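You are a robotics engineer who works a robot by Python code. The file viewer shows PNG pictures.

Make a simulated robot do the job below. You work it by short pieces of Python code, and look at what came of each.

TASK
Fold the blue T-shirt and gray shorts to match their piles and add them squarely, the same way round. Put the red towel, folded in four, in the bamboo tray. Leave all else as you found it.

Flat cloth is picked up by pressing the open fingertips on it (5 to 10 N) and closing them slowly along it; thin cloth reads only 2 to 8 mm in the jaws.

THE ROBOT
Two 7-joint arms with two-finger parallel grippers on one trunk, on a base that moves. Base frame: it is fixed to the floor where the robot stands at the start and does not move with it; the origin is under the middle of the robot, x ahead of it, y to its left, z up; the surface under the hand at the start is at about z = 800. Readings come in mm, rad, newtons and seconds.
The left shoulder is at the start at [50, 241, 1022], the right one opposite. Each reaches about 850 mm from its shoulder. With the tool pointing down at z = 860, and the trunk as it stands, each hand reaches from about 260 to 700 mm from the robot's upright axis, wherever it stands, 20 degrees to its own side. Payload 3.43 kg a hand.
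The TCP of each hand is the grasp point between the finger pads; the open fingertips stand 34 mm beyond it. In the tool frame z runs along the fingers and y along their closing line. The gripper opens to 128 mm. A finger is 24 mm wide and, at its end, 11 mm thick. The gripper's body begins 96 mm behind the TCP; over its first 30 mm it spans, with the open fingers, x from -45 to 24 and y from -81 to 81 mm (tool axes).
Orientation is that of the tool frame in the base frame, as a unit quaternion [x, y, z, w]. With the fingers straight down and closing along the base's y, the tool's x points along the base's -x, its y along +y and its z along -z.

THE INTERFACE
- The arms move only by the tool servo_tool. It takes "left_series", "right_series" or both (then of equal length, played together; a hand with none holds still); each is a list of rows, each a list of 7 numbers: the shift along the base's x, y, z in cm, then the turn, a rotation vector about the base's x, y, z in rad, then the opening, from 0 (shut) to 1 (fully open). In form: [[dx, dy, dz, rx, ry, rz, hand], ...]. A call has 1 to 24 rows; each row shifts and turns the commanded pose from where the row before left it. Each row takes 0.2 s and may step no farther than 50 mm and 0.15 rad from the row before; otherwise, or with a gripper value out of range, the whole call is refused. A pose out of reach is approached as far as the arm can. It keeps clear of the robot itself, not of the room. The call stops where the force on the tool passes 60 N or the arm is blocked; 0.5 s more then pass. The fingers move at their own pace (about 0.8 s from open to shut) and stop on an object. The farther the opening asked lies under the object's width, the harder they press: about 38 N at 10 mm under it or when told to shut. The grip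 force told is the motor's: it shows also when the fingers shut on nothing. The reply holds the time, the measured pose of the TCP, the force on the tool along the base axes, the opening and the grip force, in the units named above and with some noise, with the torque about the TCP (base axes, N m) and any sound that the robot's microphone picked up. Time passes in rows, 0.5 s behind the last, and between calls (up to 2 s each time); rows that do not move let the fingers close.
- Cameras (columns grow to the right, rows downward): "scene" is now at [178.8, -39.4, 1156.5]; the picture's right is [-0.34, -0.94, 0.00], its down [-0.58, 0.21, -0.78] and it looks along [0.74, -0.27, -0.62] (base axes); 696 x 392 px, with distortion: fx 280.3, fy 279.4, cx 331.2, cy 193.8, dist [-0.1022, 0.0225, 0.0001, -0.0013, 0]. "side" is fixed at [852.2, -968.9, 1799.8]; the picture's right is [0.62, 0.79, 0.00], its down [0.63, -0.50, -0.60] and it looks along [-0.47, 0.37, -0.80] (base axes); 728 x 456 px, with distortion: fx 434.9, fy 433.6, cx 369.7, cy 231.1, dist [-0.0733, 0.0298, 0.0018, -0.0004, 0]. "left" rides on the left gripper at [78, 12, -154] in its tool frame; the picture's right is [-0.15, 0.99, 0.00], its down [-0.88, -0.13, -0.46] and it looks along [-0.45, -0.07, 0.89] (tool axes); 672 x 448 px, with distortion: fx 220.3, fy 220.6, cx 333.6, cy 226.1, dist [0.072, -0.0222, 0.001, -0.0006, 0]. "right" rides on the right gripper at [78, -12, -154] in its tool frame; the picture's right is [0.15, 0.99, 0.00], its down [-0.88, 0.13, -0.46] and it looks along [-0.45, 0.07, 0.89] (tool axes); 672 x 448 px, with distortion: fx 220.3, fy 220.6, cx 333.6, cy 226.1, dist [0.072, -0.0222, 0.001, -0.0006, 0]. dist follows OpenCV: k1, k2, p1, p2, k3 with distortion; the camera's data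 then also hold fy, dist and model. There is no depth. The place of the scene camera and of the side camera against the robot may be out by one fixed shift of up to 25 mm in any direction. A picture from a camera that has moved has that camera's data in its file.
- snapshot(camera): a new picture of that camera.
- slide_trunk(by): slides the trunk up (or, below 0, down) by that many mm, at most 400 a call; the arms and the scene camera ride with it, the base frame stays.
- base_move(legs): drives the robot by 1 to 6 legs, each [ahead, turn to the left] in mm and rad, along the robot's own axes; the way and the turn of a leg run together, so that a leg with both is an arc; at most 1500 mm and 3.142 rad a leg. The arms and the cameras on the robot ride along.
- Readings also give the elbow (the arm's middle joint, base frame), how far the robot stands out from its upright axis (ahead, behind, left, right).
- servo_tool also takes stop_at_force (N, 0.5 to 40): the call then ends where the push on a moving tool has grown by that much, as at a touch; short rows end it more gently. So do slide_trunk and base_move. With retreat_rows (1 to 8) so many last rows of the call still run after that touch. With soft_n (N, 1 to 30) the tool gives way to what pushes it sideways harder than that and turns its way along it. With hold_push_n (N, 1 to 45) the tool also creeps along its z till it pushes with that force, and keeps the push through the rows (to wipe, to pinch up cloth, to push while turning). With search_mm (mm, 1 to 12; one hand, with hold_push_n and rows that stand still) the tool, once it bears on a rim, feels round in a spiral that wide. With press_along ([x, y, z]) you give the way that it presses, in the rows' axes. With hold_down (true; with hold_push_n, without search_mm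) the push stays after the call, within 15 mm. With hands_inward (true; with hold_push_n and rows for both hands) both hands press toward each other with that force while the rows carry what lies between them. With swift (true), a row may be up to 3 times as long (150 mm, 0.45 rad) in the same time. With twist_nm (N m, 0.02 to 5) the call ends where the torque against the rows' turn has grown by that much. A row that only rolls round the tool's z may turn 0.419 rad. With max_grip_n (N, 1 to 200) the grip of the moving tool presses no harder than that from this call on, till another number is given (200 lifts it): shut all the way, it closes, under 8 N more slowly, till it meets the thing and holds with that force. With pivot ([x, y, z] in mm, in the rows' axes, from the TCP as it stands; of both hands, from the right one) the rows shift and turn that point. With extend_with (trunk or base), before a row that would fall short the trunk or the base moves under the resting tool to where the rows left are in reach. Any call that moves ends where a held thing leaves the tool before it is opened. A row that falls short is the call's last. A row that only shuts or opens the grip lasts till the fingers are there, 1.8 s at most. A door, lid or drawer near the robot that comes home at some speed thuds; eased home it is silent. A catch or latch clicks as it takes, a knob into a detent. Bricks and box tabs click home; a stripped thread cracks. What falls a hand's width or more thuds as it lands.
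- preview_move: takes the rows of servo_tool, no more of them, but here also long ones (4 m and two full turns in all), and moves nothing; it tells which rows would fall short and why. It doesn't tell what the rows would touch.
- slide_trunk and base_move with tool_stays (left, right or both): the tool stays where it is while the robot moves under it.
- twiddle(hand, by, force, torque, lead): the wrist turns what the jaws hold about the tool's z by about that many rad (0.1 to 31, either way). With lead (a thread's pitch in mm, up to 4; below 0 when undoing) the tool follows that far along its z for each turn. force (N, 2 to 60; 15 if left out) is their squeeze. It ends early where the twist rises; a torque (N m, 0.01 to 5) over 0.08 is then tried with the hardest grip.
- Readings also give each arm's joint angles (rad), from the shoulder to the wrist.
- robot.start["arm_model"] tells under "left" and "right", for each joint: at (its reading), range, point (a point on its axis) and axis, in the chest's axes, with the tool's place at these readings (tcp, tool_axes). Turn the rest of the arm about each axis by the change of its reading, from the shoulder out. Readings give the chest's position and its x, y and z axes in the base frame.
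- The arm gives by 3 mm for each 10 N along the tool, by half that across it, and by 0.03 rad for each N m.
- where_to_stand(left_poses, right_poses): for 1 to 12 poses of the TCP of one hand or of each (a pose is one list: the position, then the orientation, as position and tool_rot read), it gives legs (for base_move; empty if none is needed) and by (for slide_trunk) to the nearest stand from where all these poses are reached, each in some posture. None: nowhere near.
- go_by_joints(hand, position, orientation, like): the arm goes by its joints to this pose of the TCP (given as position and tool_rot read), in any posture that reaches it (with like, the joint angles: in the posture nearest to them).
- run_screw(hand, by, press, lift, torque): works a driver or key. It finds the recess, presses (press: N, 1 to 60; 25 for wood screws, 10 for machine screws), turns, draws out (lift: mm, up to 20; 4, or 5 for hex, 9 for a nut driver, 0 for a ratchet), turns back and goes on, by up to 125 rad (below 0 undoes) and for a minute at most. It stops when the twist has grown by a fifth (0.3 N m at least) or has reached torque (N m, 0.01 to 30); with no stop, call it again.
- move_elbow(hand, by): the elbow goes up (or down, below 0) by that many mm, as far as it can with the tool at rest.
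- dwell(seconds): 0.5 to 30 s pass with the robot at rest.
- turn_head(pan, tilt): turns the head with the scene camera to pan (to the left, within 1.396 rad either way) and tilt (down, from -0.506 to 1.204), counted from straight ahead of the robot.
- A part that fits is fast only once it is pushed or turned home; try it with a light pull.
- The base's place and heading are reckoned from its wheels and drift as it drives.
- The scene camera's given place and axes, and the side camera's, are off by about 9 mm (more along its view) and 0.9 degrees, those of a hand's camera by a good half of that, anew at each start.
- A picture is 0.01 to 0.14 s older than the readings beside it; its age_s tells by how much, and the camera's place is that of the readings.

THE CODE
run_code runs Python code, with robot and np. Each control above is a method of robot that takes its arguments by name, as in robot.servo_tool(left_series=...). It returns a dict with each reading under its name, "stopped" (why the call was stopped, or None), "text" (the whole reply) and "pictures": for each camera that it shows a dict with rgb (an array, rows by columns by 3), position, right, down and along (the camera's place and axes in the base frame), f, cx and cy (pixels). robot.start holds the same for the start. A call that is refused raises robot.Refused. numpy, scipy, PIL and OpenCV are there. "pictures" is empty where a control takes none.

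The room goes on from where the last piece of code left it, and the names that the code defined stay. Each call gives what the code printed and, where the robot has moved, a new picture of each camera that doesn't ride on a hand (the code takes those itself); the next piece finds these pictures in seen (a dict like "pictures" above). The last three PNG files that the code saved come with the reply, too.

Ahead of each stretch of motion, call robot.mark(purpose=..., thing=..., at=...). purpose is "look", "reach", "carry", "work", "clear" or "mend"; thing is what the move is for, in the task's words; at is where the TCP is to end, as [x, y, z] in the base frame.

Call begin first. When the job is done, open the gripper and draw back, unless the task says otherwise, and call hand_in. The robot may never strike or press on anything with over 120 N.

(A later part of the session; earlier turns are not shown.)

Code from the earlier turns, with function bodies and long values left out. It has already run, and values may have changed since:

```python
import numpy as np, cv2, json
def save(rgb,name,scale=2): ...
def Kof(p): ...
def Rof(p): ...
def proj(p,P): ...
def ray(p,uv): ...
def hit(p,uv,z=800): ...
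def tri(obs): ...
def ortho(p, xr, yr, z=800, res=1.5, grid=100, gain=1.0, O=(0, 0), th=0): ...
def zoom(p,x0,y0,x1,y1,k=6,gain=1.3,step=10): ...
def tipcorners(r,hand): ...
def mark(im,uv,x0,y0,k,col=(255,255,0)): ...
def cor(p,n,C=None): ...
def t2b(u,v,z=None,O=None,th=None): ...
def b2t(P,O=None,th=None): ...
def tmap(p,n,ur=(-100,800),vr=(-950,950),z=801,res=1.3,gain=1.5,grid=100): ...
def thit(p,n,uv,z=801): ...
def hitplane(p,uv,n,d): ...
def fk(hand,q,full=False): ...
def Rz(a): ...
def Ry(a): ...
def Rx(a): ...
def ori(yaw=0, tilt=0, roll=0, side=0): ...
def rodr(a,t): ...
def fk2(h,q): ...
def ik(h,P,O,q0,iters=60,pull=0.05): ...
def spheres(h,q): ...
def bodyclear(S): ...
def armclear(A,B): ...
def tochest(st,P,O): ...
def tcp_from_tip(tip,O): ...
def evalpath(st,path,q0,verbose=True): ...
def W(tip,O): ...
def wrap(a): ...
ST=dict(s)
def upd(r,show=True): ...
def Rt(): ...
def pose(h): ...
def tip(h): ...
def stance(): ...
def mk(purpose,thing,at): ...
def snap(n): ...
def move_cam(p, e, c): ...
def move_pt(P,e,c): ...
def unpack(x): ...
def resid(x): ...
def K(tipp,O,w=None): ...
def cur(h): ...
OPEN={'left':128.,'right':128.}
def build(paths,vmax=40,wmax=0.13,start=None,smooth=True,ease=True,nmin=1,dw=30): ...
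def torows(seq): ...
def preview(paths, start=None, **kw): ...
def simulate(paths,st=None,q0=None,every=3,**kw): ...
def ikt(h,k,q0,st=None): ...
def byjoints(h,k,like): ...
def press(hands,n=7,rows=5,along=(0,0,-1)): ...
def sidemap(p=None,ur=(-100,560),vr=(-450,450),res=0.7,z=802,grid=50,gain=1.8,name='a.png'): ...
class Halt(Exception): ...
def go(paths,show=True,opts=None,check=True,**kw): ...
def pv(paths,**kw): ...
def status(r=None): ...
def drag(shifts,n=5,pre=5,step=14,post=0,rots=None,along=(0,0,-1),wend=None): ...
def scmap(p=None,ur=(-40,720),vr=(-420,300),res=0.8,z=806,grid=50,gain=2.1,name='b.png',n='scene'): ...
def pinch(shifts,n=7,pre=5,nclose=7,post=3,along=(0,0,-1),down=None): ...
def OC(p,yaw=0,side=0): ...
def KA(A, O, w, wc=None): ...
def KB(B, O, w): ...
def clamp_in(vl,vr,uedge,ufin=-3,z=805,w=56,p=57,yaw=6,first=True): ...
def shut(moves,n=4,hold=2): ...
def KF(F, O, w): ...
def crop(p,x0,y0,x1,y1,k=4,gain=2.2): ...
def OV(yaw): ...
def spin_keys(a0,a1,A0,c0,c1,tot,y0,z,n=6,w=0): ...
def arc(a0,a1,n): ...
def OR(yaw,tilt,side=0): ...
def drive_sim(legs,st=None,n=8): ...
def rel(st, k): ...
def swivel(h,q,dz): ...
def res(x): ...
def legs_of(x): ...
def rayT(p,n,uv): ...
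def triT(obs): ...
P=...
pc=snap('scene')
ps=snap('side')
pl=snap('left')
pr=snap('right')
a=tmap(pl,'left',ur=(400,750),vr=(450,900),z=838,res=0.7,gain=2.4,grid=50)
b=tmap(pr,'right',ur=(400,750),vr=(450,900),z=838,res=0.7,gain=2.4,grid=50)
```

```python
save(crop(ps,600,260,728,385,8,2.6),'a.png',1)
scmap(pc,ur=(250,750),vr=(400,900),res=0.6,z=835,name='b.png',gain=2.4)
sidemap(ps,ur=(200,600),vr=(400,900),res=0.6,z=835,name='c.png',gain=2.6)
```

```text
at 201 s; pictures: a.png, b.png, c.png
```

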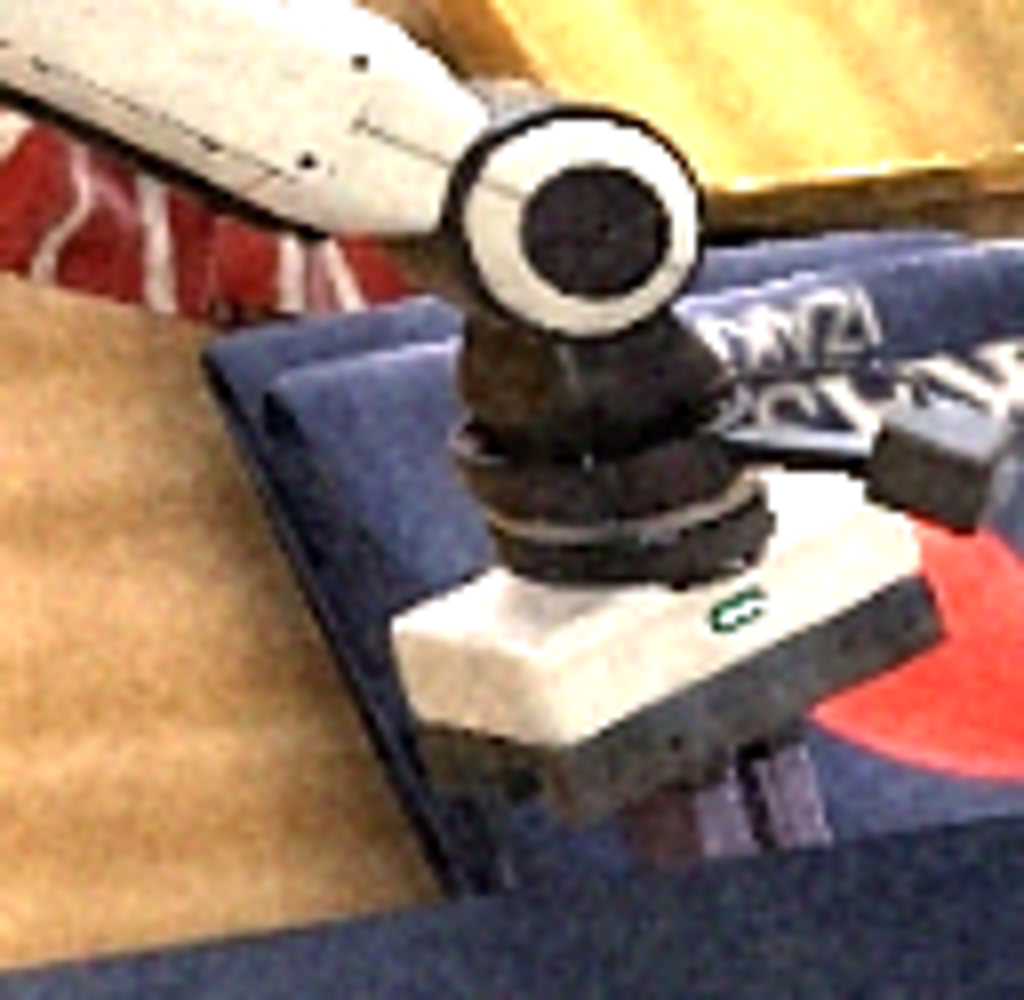

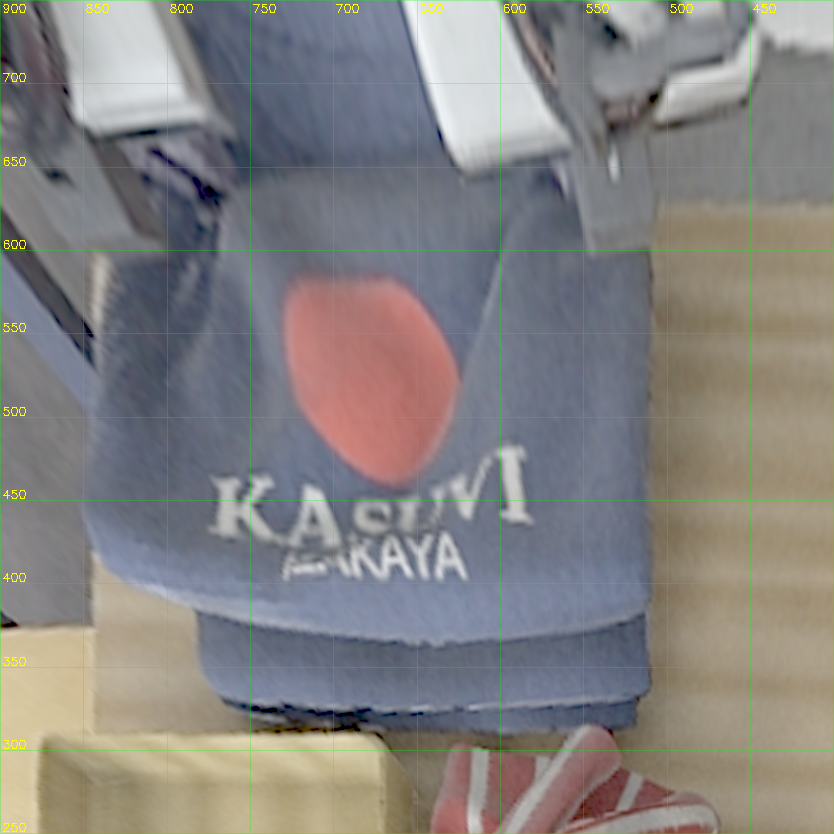

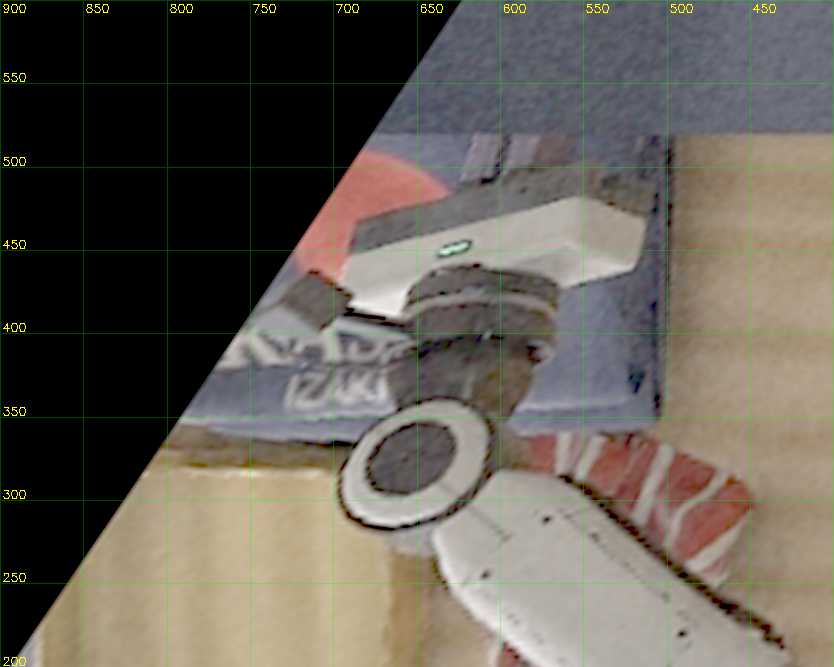

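```python
mk('clear','blue T-shirt',(540,745,950))
tl,tr=tip('left'),tip('right');Ol,Or=pose('left')[1],pose('right')[1]
OPEN['left']=8;OPEN['right']=6
P={'left':[K(tl+[-2,12,3],Ol,32),K(tl+[-25,10,45],OR(12,54),34),K((530,735,960),OR(20,48),34)],
   'right':[K(tr+[2,-12,3],Or,30),K(tr+[-22,-14,45],OR(14,54),34),K((530,520,960),OR(16,48),34)]}
go(P,vmax=25,dw=9)
pc=snap('scene');ps=snap('side');pl=snap('left');pr=snap('right')
save(crop(pc,130,80,370,260,4,2.2),'b.png',1)
save(np.hstack([crop(pl,0,0,672,448,1,1.8),crop(pr,0,0,672,448,1,1.8)]),'c.png',1)
a=tmap(pl,'left',ur=(300,750),vr=(450,900),z=842,res=0.7,gain=2.4,grid=50)
b=tmap(pr,'right',ur=(300,750),vr=(450,900),z=842,res=0.7,gain=2.4,grid=50)
save(np.hstack([a,b]),'a.png',1)
```

```text
rows 9
TEXT: ['clock: 203.4', 'left_position: [1094.9, -80.1, 977.3]', 'left_tool_rot: [0.91, -0.086, 0.403, 0.037]', 'left_wrist_force: [0.0, -2.7, -1.2]', 'left_torque: [0.59, 0.13, 0.19]', 'left_gripper_width: 32.9', 'left_finger_force: 0.1', 'left_joint angles: [1.957, 0.469, -1.845, 1.288, 1.185, -1.157, -1.998]', 'left_elbow: [790.0, 222.0, 1126.0]', 'right_position: [985.2, -265.1, 978.6]', 'right_tool_rot: [0.906, -0.12, 0.403, 0.054]', 'right_wrist_force: [-0.9, -0.7, -0.8]', 'right_torque: [0.29, 0.13, 0.11]', 'right_gripper_width: 31.8', 'right_finger_force: 0.0', 'right_joint angles: [1.918, 0.185, -1.742, 1.241, -1.925, 1.1, 1.066]', 'right_elbow: [563.0, -380.0, 1125.0]', 'trunk travel left (down, up): [-195.0, 206.0]', 'robot x, y, heading: [354.3, 9.1, -0.399]', 'stands out: [750.0, 280.0, 440.0, 340.0]', 'chest position: [356.8, 9.3, 1023.4]', 'chest axes: [[0.9213, -0.3889, 0.0], [0.3889, 0.9213, 0.0], [0.0, 0.0, 1.0]]', 'head pan, tilt: [0.0, 0.621]']
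l tip [530.4 735.8 954.4] z [ 0.69  0.26 -0.67] y [ 0.34 -0.94 -0.  ] F [ 1.4 -2.3 -1.2] w 32.9 g 0.1 q [ 1.96  0.47 -1.84  1.29  1.18 -1.16 -2.  ] el [  90.  830. 1126.]
r tip [531.6 518.8 955.8] z [ 0.72  0.2  -0.67] y [ 0.27 -0.96  0.  ] F [-0.4 -1.1 -0.8] w 31.8 g 0.0 q [ 1.92  0.18 -1.74  1.24 -1.92  1.1   1.07] el [ 204.  197. 1125.]
stance [-175.   424.3    8.  1023.4] t 203.4 out [750.0, 280.0, 440.0, 340.0]
at 203 s; pictures: scene, side, b.png, c.png, a.png
```

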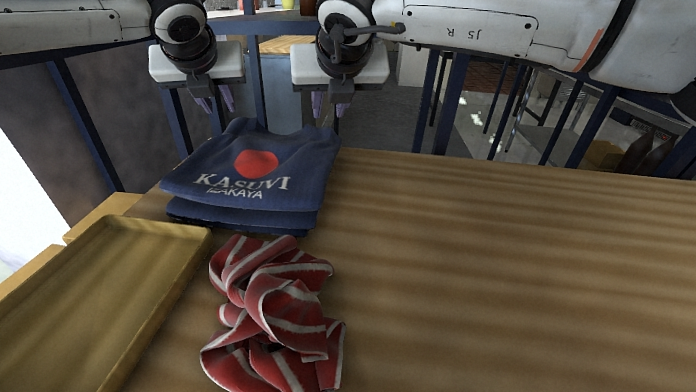

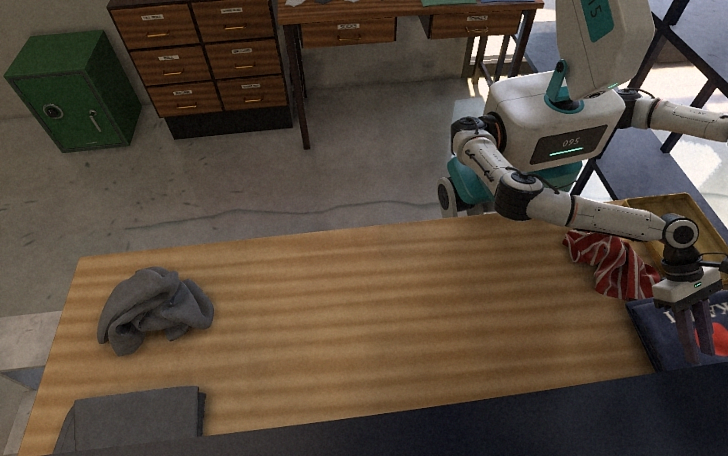

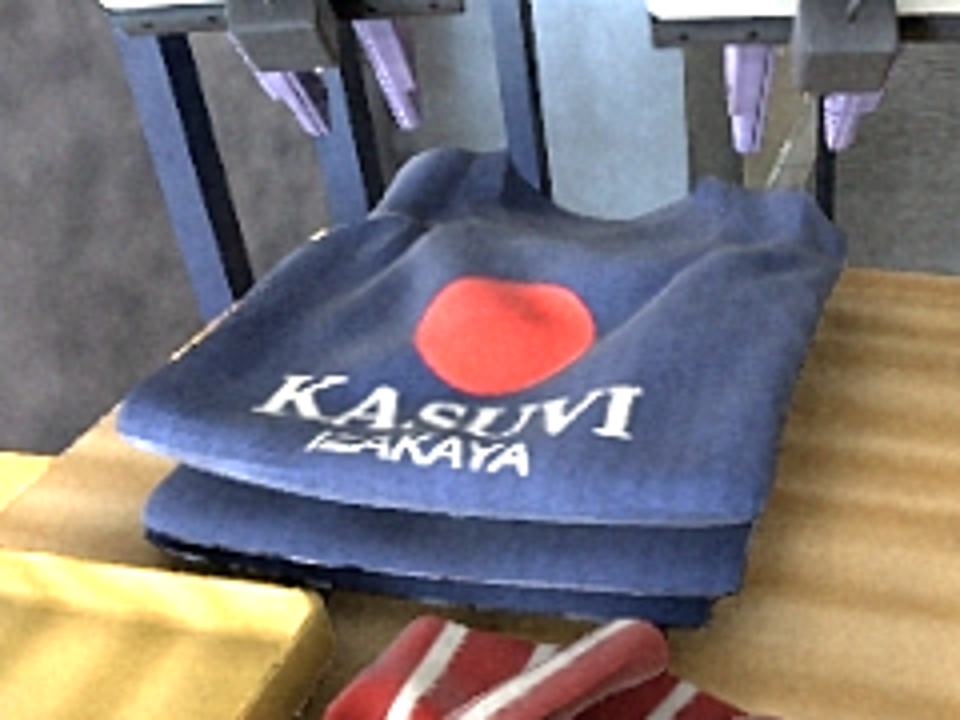

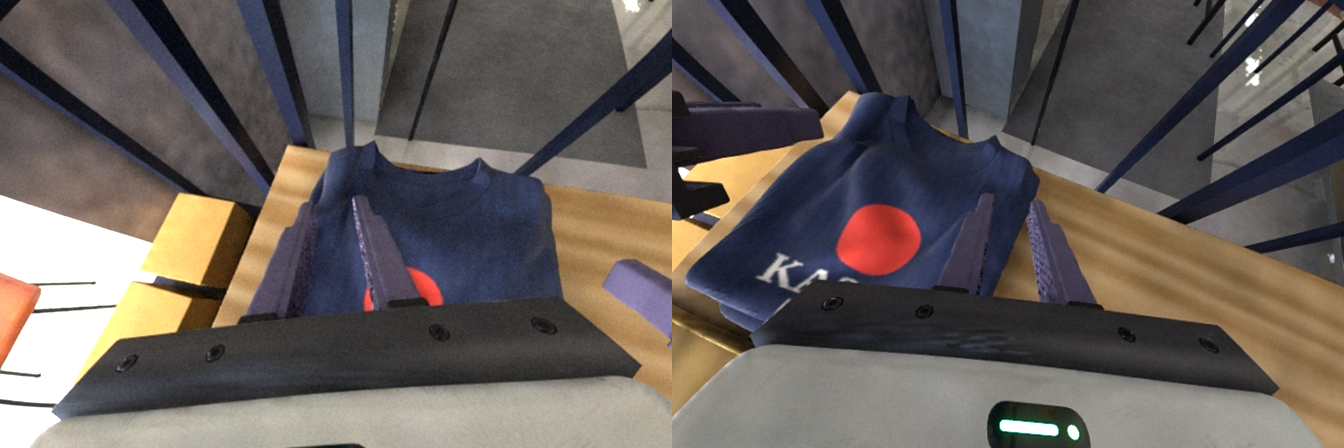

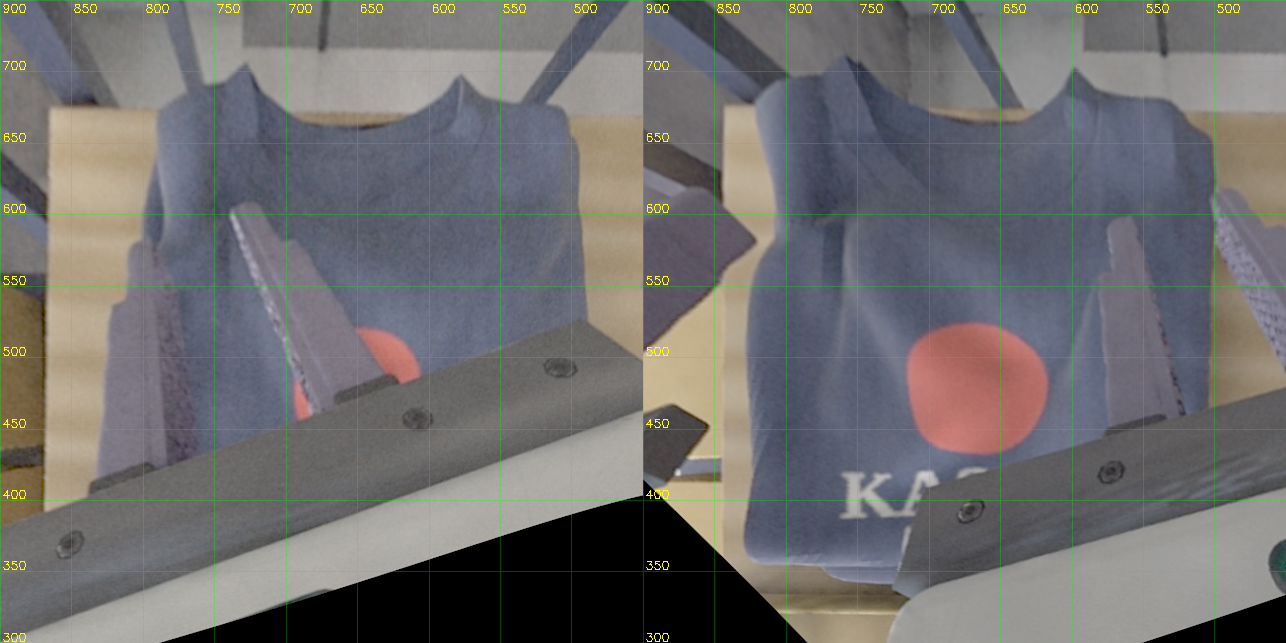

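```python
import cv2
print('neckL',triT([(pl,'left',(374,142)),(pr,'right',(236,96))]))
print('neckR',triT([(pl,'left',(480,158)),(pr,'right',(323,137))]))
def redc(p,box):
    x0,y0,x1,y1=box;im=p['rgb'][y0:y1,x0:x1].astype(float);m=(im[...,0]>1.8*im[...,2])&(im[...,0]>2.2*im[...,1])&(im[...,0]>40)
    n,l,s,c=cv2.connectedComponentsWithStats(m.astype(np.uint8));i=1+np.argmax(s[1:,4]);return c[i]+[x0,y0]
a=redc(pc,(220,140,290,185));b=redc(pr,(150,190,270,290));print(a,b,triT([(pc,'scene',a),(pr,'right',b)]))
print('nearL',triT([(pc,'scene',(160,185)),(pr,'right',(15,272))]))
save(crop(pr,0,70,400,350,3,2.4),'a.png',1)
save(crop(pl,240,120,600,330,3,2.4),'b.png',1)
save(crop(ps,600,260,728,385,8,2.6),'c.png',1)
```

```text
neckL (array([671. , 723.3, 882. ]), [2.0, 2.0])
neckR (array([674.2, 588.2, 869.4]), [0.3, 0.3])
[255.25534442 163.43230404] [206.5049239  239.61459266] (array([473.5, 655.9, 860.8]), [1.2, 1.2])
nearL (array([373. , 801.4, 862.9]), [3.3, 3.3])
at 203 s; pictures: a.png, b.png, c.png
```

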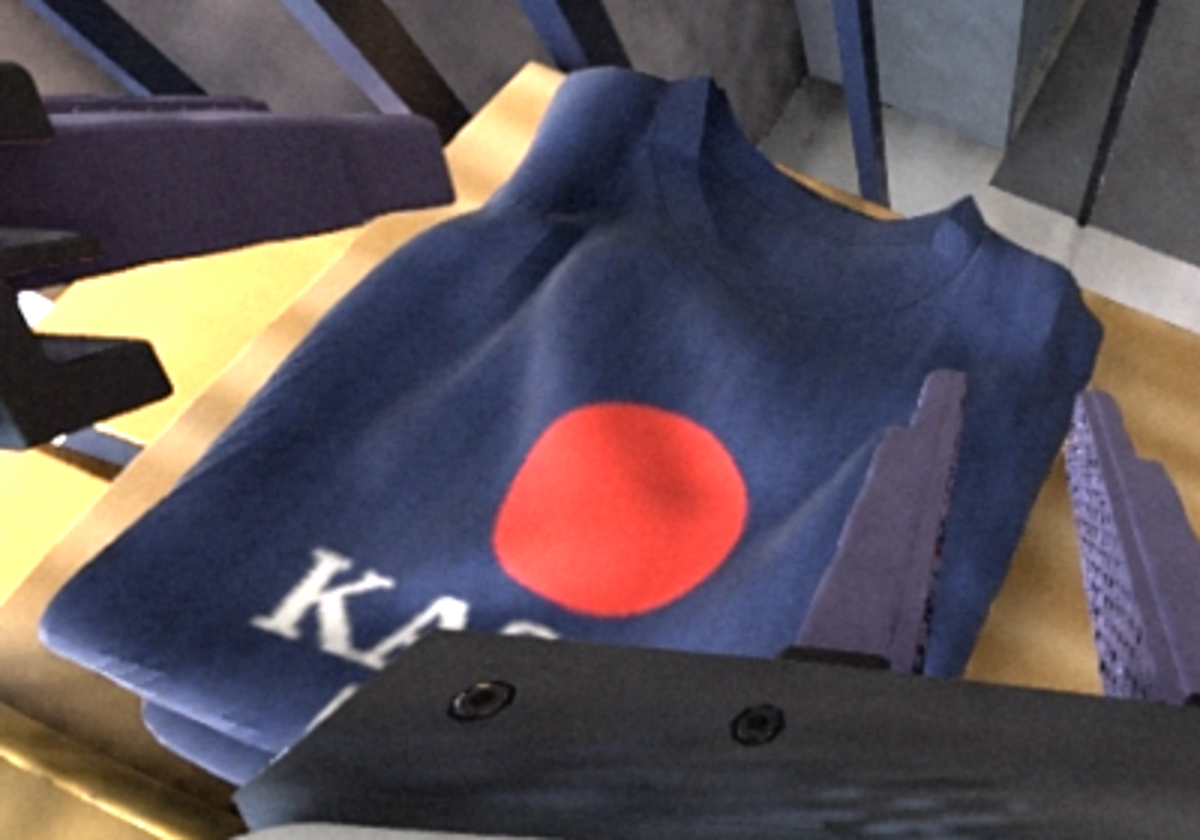

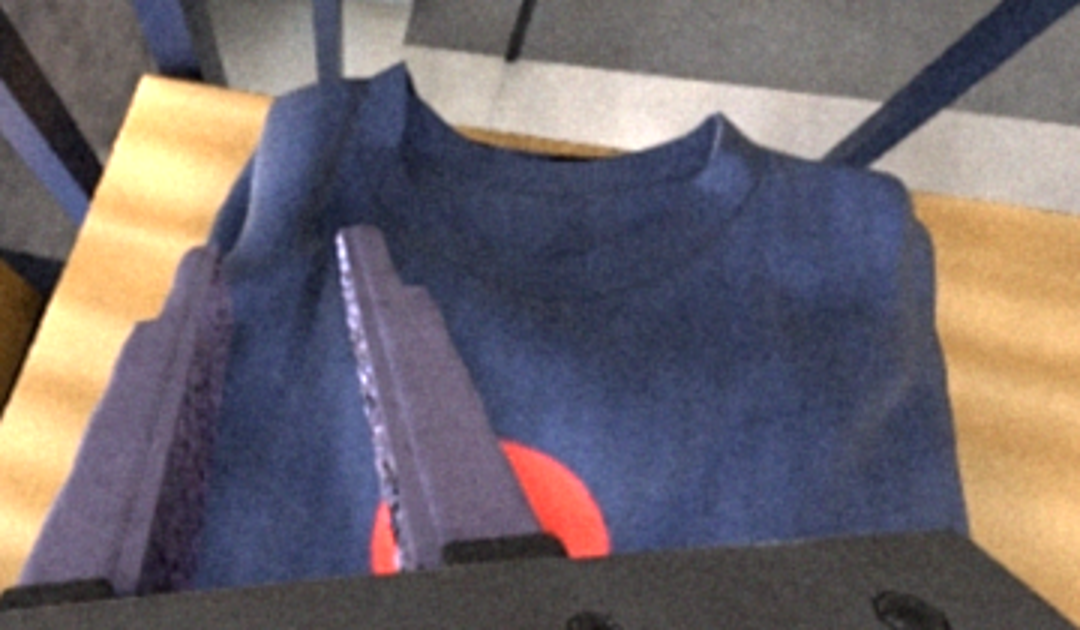

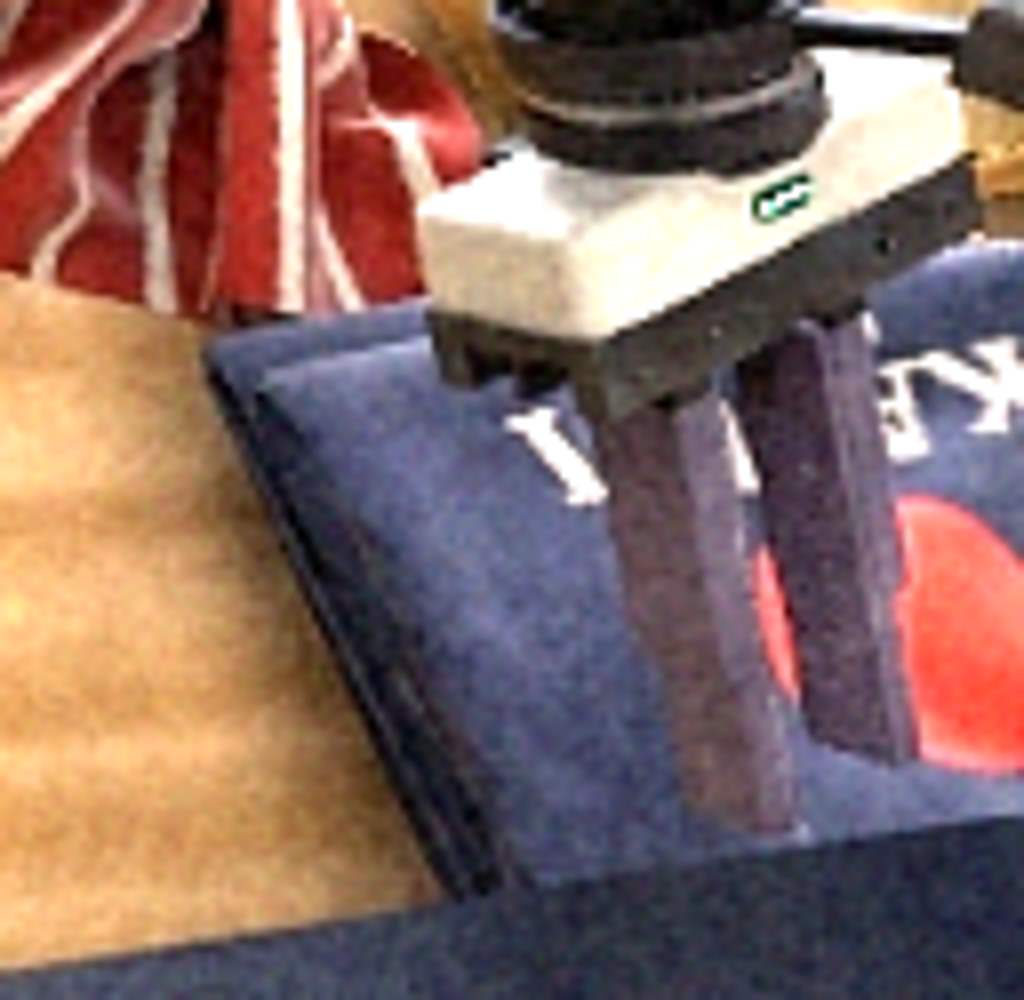

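```python
mk('work','blue T-shirt',(645,742,862))
P={'left':[K((630,740,915),OR(8,64),44),K((648,742,884),OR(6,67),44)],
   'right':[K((630,550,910),OR(17,65),44),K((645,556,878),OR(19,68),44)]}
simulate(P,every=2,vmax=30)
go(P,vmax=30,show=False)
def status(r=None):
    for h in('left','right'):
        P_,O_=pose(h);print(h[0],'tip',tip(h).round(1),'z',O_[:,2].round(2),'F',(Rt().T@np.array(ST[h+'_wrist_force'])).round(1),'w',ST[h+'_gripper_width'],'g',ST[h+'_finger_force'],'q',np.round(ST[h+'_joint angles'],2),'el',np.ravel(b2t(np.array(ST[h+'_elbow'],float))).round())
    print('stance',np.round(stance(),1),'t',ST['clock'],'stopped',(r or {}).get('stopped'), [l for l in (r or {}).get('text','').split('\n') if 'reach' in l or 'sound' in l or 'heard' in l])
r=press(['left','right'],n=12,rows=8)
pc=snap('scene');pl=snap('left');pr=snap('right')
save(crop(pc,130,80,370,260,4,2.2),'b.png',1)
save(np.hstack([crop(pl,0,0,672,448,1,1.8),crop(pr,0,0,672,448,1,1.8)]),'c.png',1)
```

```text
0 l e=0/0.00 q=[ 1.9  0.5 -1.8  1.3  1.2 -1.2 -2. ] el=[  90.  829. 1122.] body=147 | r e=0/0.00 q=[ 1.9  0.2 -1.7  1.2 -1.9  1.1  1.1] el=[ 202.  197. 1123.] body=111 arms=46
2 l e=0/0.00 q=[ 1.9  0.4 -1.8  1.2  1.1 -1.  -2.1] el=[  99.  824. 1102.] body=147 | r e=0/0.00 q=[ 1.9  0.1 -1.8  1.1 -2.   1.   1.1] el=[ 207.  213. 1106.] body=107 arms=42
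4 l e=0/0.00 q=[ 1.7  0.4 -1.8  1.1  0.9 -0.8 -2.1] el=[ 108.  821. 1071.] body=147 | r e=0/0.00 q=[ 1.8  0.1 -1.8  1.  -2.2  0.8  1.1] el=[ 211.  233. 1076.] body=102 arms=43
6 l e=0/0.00 q=[ 1.6  0.4 -1.8  1.   0.7 -0.6 -2. ] el=[ 116.  814. 1034.] body=145 | r e=0/0.00 q=[ 1.6  0.  -1.9  0.8 -2.4  0.6  1.3] el=[ 213.  249. 1039.] body=97 arms=50
7 l e=0/0.00 q=[ 1.6  0.4 -1.7  0.9  0.7 -0.6 -2. ] el=[ 118.  811. 1024.] body=144 | r e=0/0.00 q=[ 1.6  0.  -1.9  0.8 -2.5  0.6  1.3] el=[ 213.  252. 1030.] body=96 arms=52
l tip [648.5 741.4 856. ] z [ 0.92  0.1  -0.38] F [ 0.2 -4.   7.9] w 43.8 g 0.0 q [ 1.58  0.38 -1.86  0.92  0.59 -0.5  -1.83] el [ 122.  808. 1021.]
r tip [644.7 556.2 858.1] z [ 0.88  0.31 -0.37] F [-0.3 -2.6  5.3] w 43.8 g 0.0 q [ 1.56  0.01 -1.86  0.81 -2.57  0.58  1.38] el [ 215.  252. 1016.]
stance [-175.   424.3    8.  1024.6] t 207.7 stopped None []
at 208 s; pictures: scene, side, b.png, c.png
```

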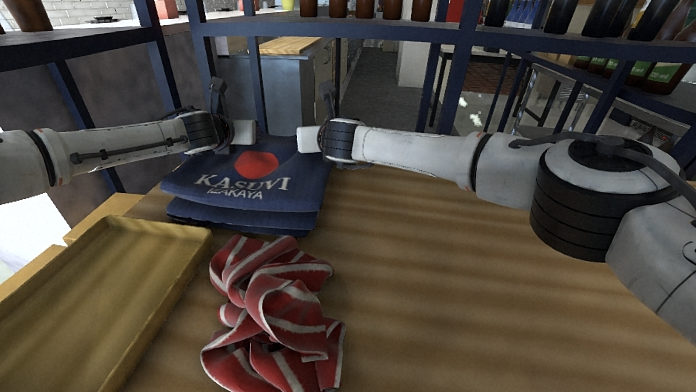

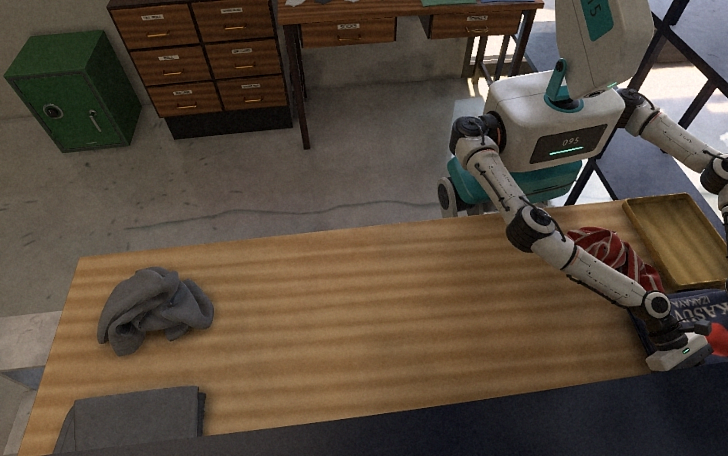

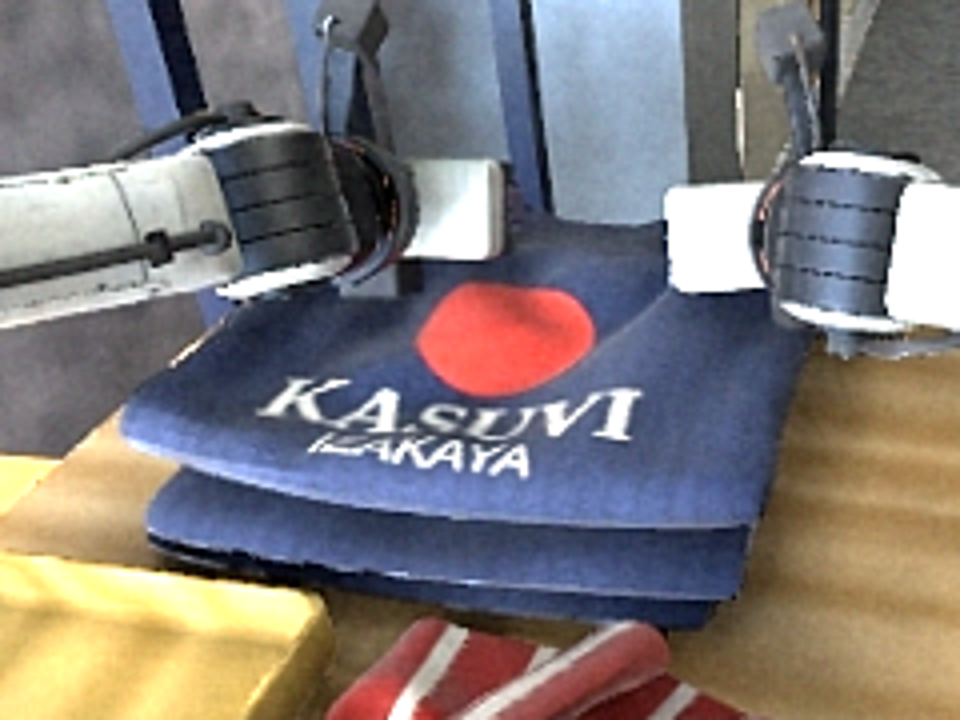

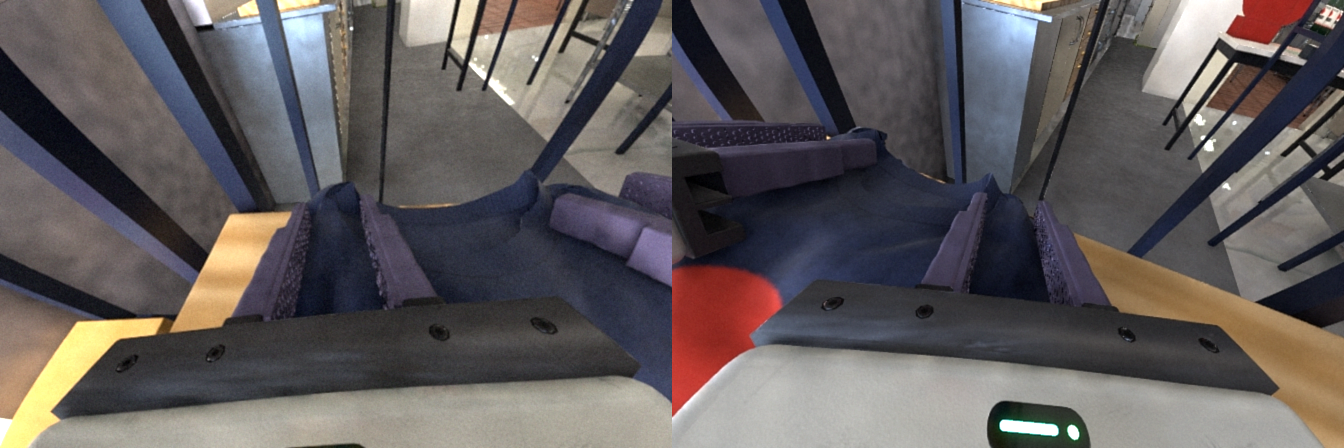

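```python
P={'left':[K((635,741,890),OR(7,65),44),K((480,735,935),OR(24,40),60)],
   'right':[K((632,554,890),OR(18,66),44),K((480,545,935),OR(14,40),60)]}
mk('reach','blue T-shirt',(480,735,935))
simulate(P,every=2,vmax=35)
go(P,vmax=35)
pc=snap('scene');pl=snap('left');pr=snap('right')
save(crop(pc,130,80,370,260,4,2.2),'b.png',1)
save(crop(pl,200,40,620,330,3,2.4),'c.png',1)
save(crop(pr,0,20,420,330,3,2.4),'a.png',1)
```

```text
0 l e=0/0.00 q=[ 1.6  0.4 -1.8  0.9  0.6 -0.5 -1.9] el=[ 120.  807. 1018.] body=142 | r e=0/0.00 q=[ 1.6  0.  -1.9  0.8 -2.6  0.6  1.4] el=[ 213.  252. 1017.] body=96 arms=52
2 l e=0/0.00 q=[ 1.7  0.4 -1.8  1.   0.8 -0.7 -2. ] el=[ 113.  818. 1052.] body=147 | r e=0/0.00 q=[ 1.7  0.  -1.8  0.9 -2.3  0.7  1.2] el=[ 213.  243. 1054.] body=99 arms=44
4 l e=0/0.00 q=[ 1.8  0.5 -1.7  1.2  1.  -1.  -2.1] el=[ 102.  827. 1086.] body=149 | r e=0/0.00 q=[ 1.8  0.1 -1.8  1.  -2.   1.   1.1] el=[ 208.  234. 1095.] body=99 arms=27
6 l e=0/0.00 q=[ 1.9  0.5 -1.7  1.3  1.2 -1.3 -2. ] el=[  88.  841. 1105.] body=154 | r e=0/0.00 q=[ 1.9  0.1 -1.7  1.2 -1.9  1.2  1.1] el=[ 202.  226. 1120.] body=99 arms=16
7 l e=0/0.00 q=[ 1.9  0.5 -1.7  1.4  1.2 -1.4 -2. ] el=[  84.  845. 1108.] body=156 | r e=0/0.00 q=[ 1.9  0.1 -1.7  1.2 -1.8  1.3  1.1] el=[ 200.  224. 1124.] body=99 arms=14
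rows 7
l tip [479.8 735.1 926.8] z [ 0.58  0.26 -0.77] F [ 0.7 -2.6 -0.5] w 59.1 g 0.0 q [ 1.96  0.52 -1.83  1.4   1.28 -1.29 -1.94] el [  81.  844. 1125.]
r tip [480.  544.9 931.6] z [ 0.62  0.15 -0.77] F [ 1.4  0.4 -0.9] w 59.1 g 0.0 q [ 1.9   0.09 -1.69  1.23 -1.84  1.26  1.1 ] el [ 202.  224. 1123.]
stance [-175.   424.3    8.  1023.4] t 209.7 stopped None []
at 210 s; pictures: scene, side, b.png, c.png, a.png
```

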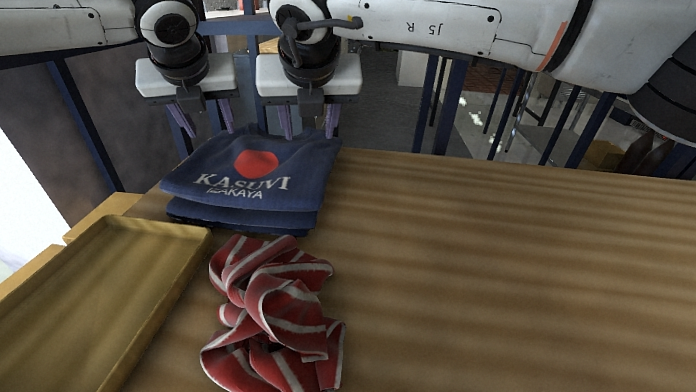

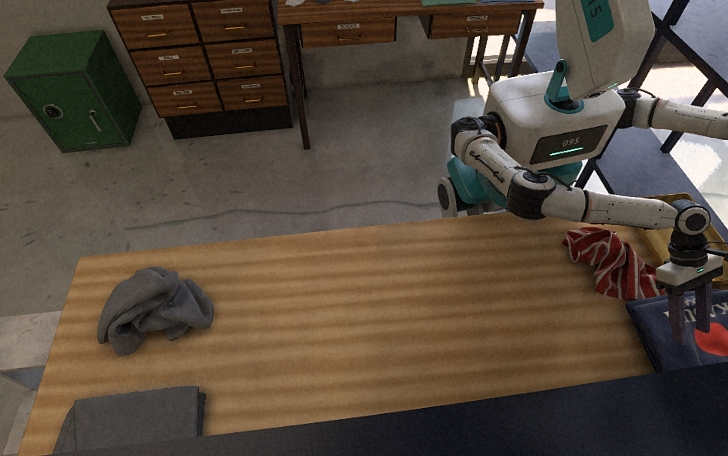

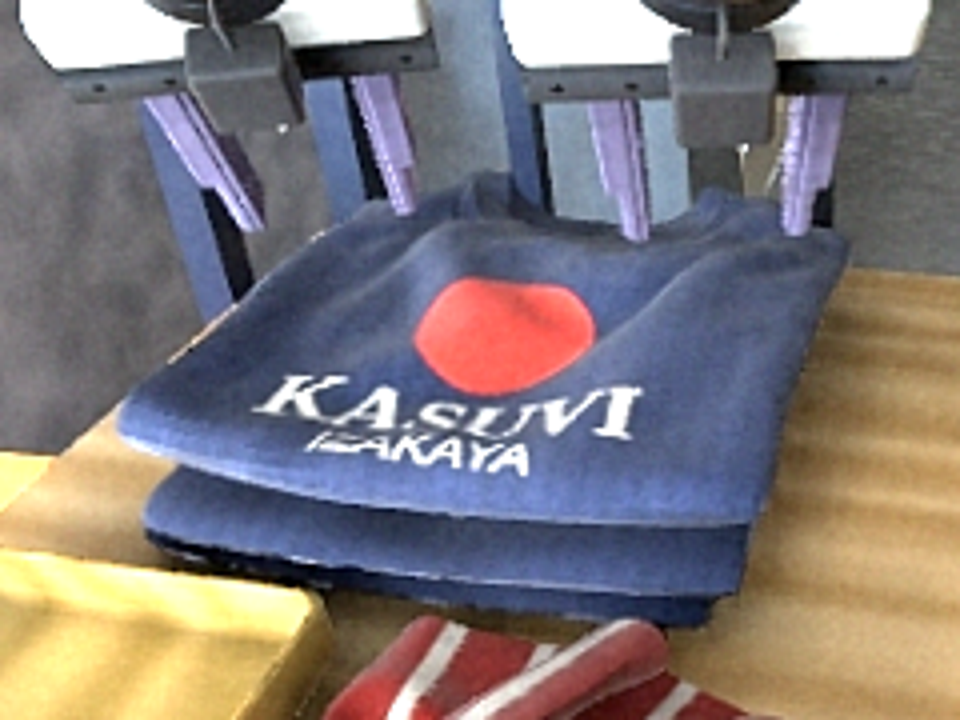

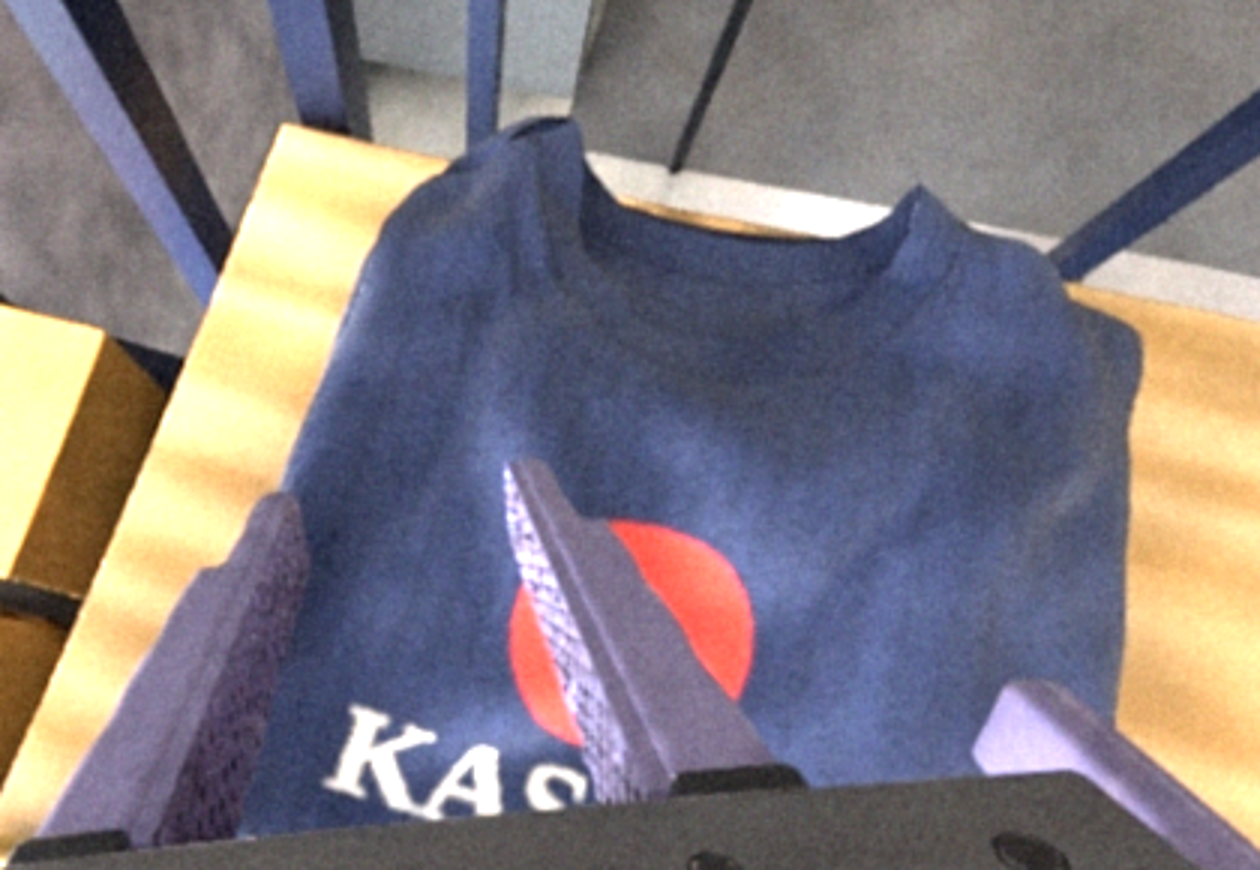

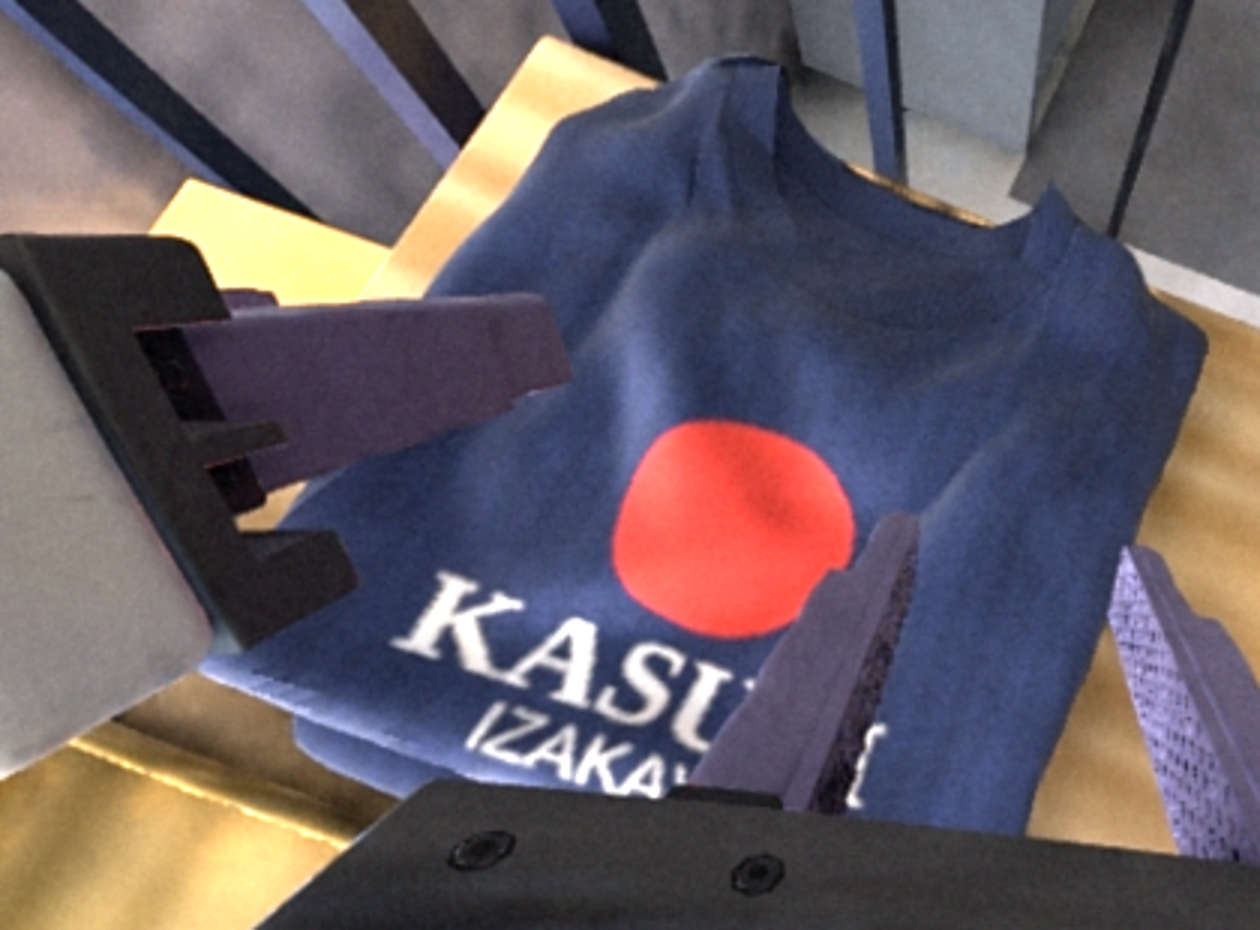

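```python
mk('work','blue T-shirt',(400,745,850))
P={'left':[K((555,745,885),OR(14,52),60),K((562,745,853),OR(14,54),60),K((558,745,880),OR(15,53),60),K((410,750,890),OR(28,48),60),K((402,750,849),OR(28,48),60)],
   'right':[K((540,552,885),OR(14,52),60),K((545,555,852),OR(14,54),60),K((541,553,880),OR(15,53),60),K((408,555,890),OR(20,48),60),K((400,555,848),OR(20,48),60)]}
simulate(P,every=3,vmax=30)
go({h:p[:2] for h,p in P.items()},vmax=25)
go({h:p[2:] for h,p in P.items()},vmax=30)
save(crop(snap('scene'),130,80,370,260,4,2.2),'b.png',1)
```

```text
0 l e=0/0.00 q=[ 1.9  0.5 -1.8  1.4  1.3 -1.3 -2. ] el=[  80.  843. 1122.] body=153 | r e=0/0.00 q=[ 1.9  0.1 -1.7  1.2 -1.8  1.3  1.1] el=[ 201.  226. 1122.] body=99 arms=15
3 l e=0/0.00 q=[ 1.8  0.5 -1.8  1.3  1.  -1.  -2. ] el=[  92.  843. 1083.] body=156 | r e=0/0.00 q=[ 1.8  0.1 -1.8  1.2 -2.1  1.1  1.2] el=[ 208.  229. 1094.] body=101 arms=29
6 l e=0/0.00 q=[ 1.7  0.5 -1.8  1.3  0.9 -1.  -2. ] el=[  94.  847. 1062.] body=159 | r e=0/0.00 q=[ 1.8  0.1 -1.8  1.2 -2.2  1.   1.3] el=[ 212.  222. 1082.] body=105 arms=32
9 l e=0/0.00 q=[ 1.8  0.7 -1.7  1.7  0.9 -1.3 -1.8] el=[  64.  882. 1070.] body=174 | r e=0/0.00 q=[ 1.8  0.2 -1.8  1.5 -2.2  1.1  1.4] el=[ 208.  198. 1102.] body=114 arms=29
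12 l e=0/0.00 q=[ 1.7  0.8 -1.7  1.9  0.8 -1.5 -1.6] el=[  49.  898. 1062.] body=182 | r e=0/0.00 q=[ 1.8  0.2 -1.8  1.7 -2.2  1.2  1.5] el=[ 209.  191. 1100.] body=116 arms=28
13 l e=0/0.00 q=[ 1.7  0.8 -1.7  1.9  0.8 -1.5 -1.6] el=[  49.  899. 1055.] body=182 | r e=0/0.00 q=[ 1.8  0.2 -1.8  1.7 -2.2  1.2  1.6] el=[ 211.  193. 1093.] body=117 arms=28
rows 6
l tip [561.8 744.5 858.8] z [ 0.79  0.19 -0.58] F [-1.4 -3.9  6.6] w 59.1 g 0.0 q [ 1.76  0.52 -1.92  1.32  0.88 -0.87 -1.86] el [  96.  846. 1070.]
r tip [544.2 556.2 856.6] z [ 0.79  0.2  -0.58] F [-0.3 -1.5  7.4] w 59.1 g 0.0 q [ 1.72  0.08 -1.85  1.22 -2.28  0.99  1.38] el [ 215.  232. 1066.]
stance [-175.   424.3    8.  1023.8] t 211.4 stopped None []
rows 9
l tip [403.2 748.9 854.9] z [ 0.66  0.35 -0.66] F [ 1.1 -3.9 16. ] w 59.1 g 0.0 q [ 1.88  0.72 -1.93  1.92  0.88 -1.37 -1.46] el [  51.  892. 1093.]
r tip [401.4 553.5 855.3] z [ 0.71  0.26 -0.66] F [-0.1 -4.6 17.5] w 58.8 g 0.0 q [ 1.83  0.2  -1.83  1.76 -2.23  1.2   1.57] el [ 212.  191. 1099.]
stance [-173.2  427.2    7.8 1023.7] t 213.6 stopped None []
at 214 s; pictures: scene, side, b.png
```

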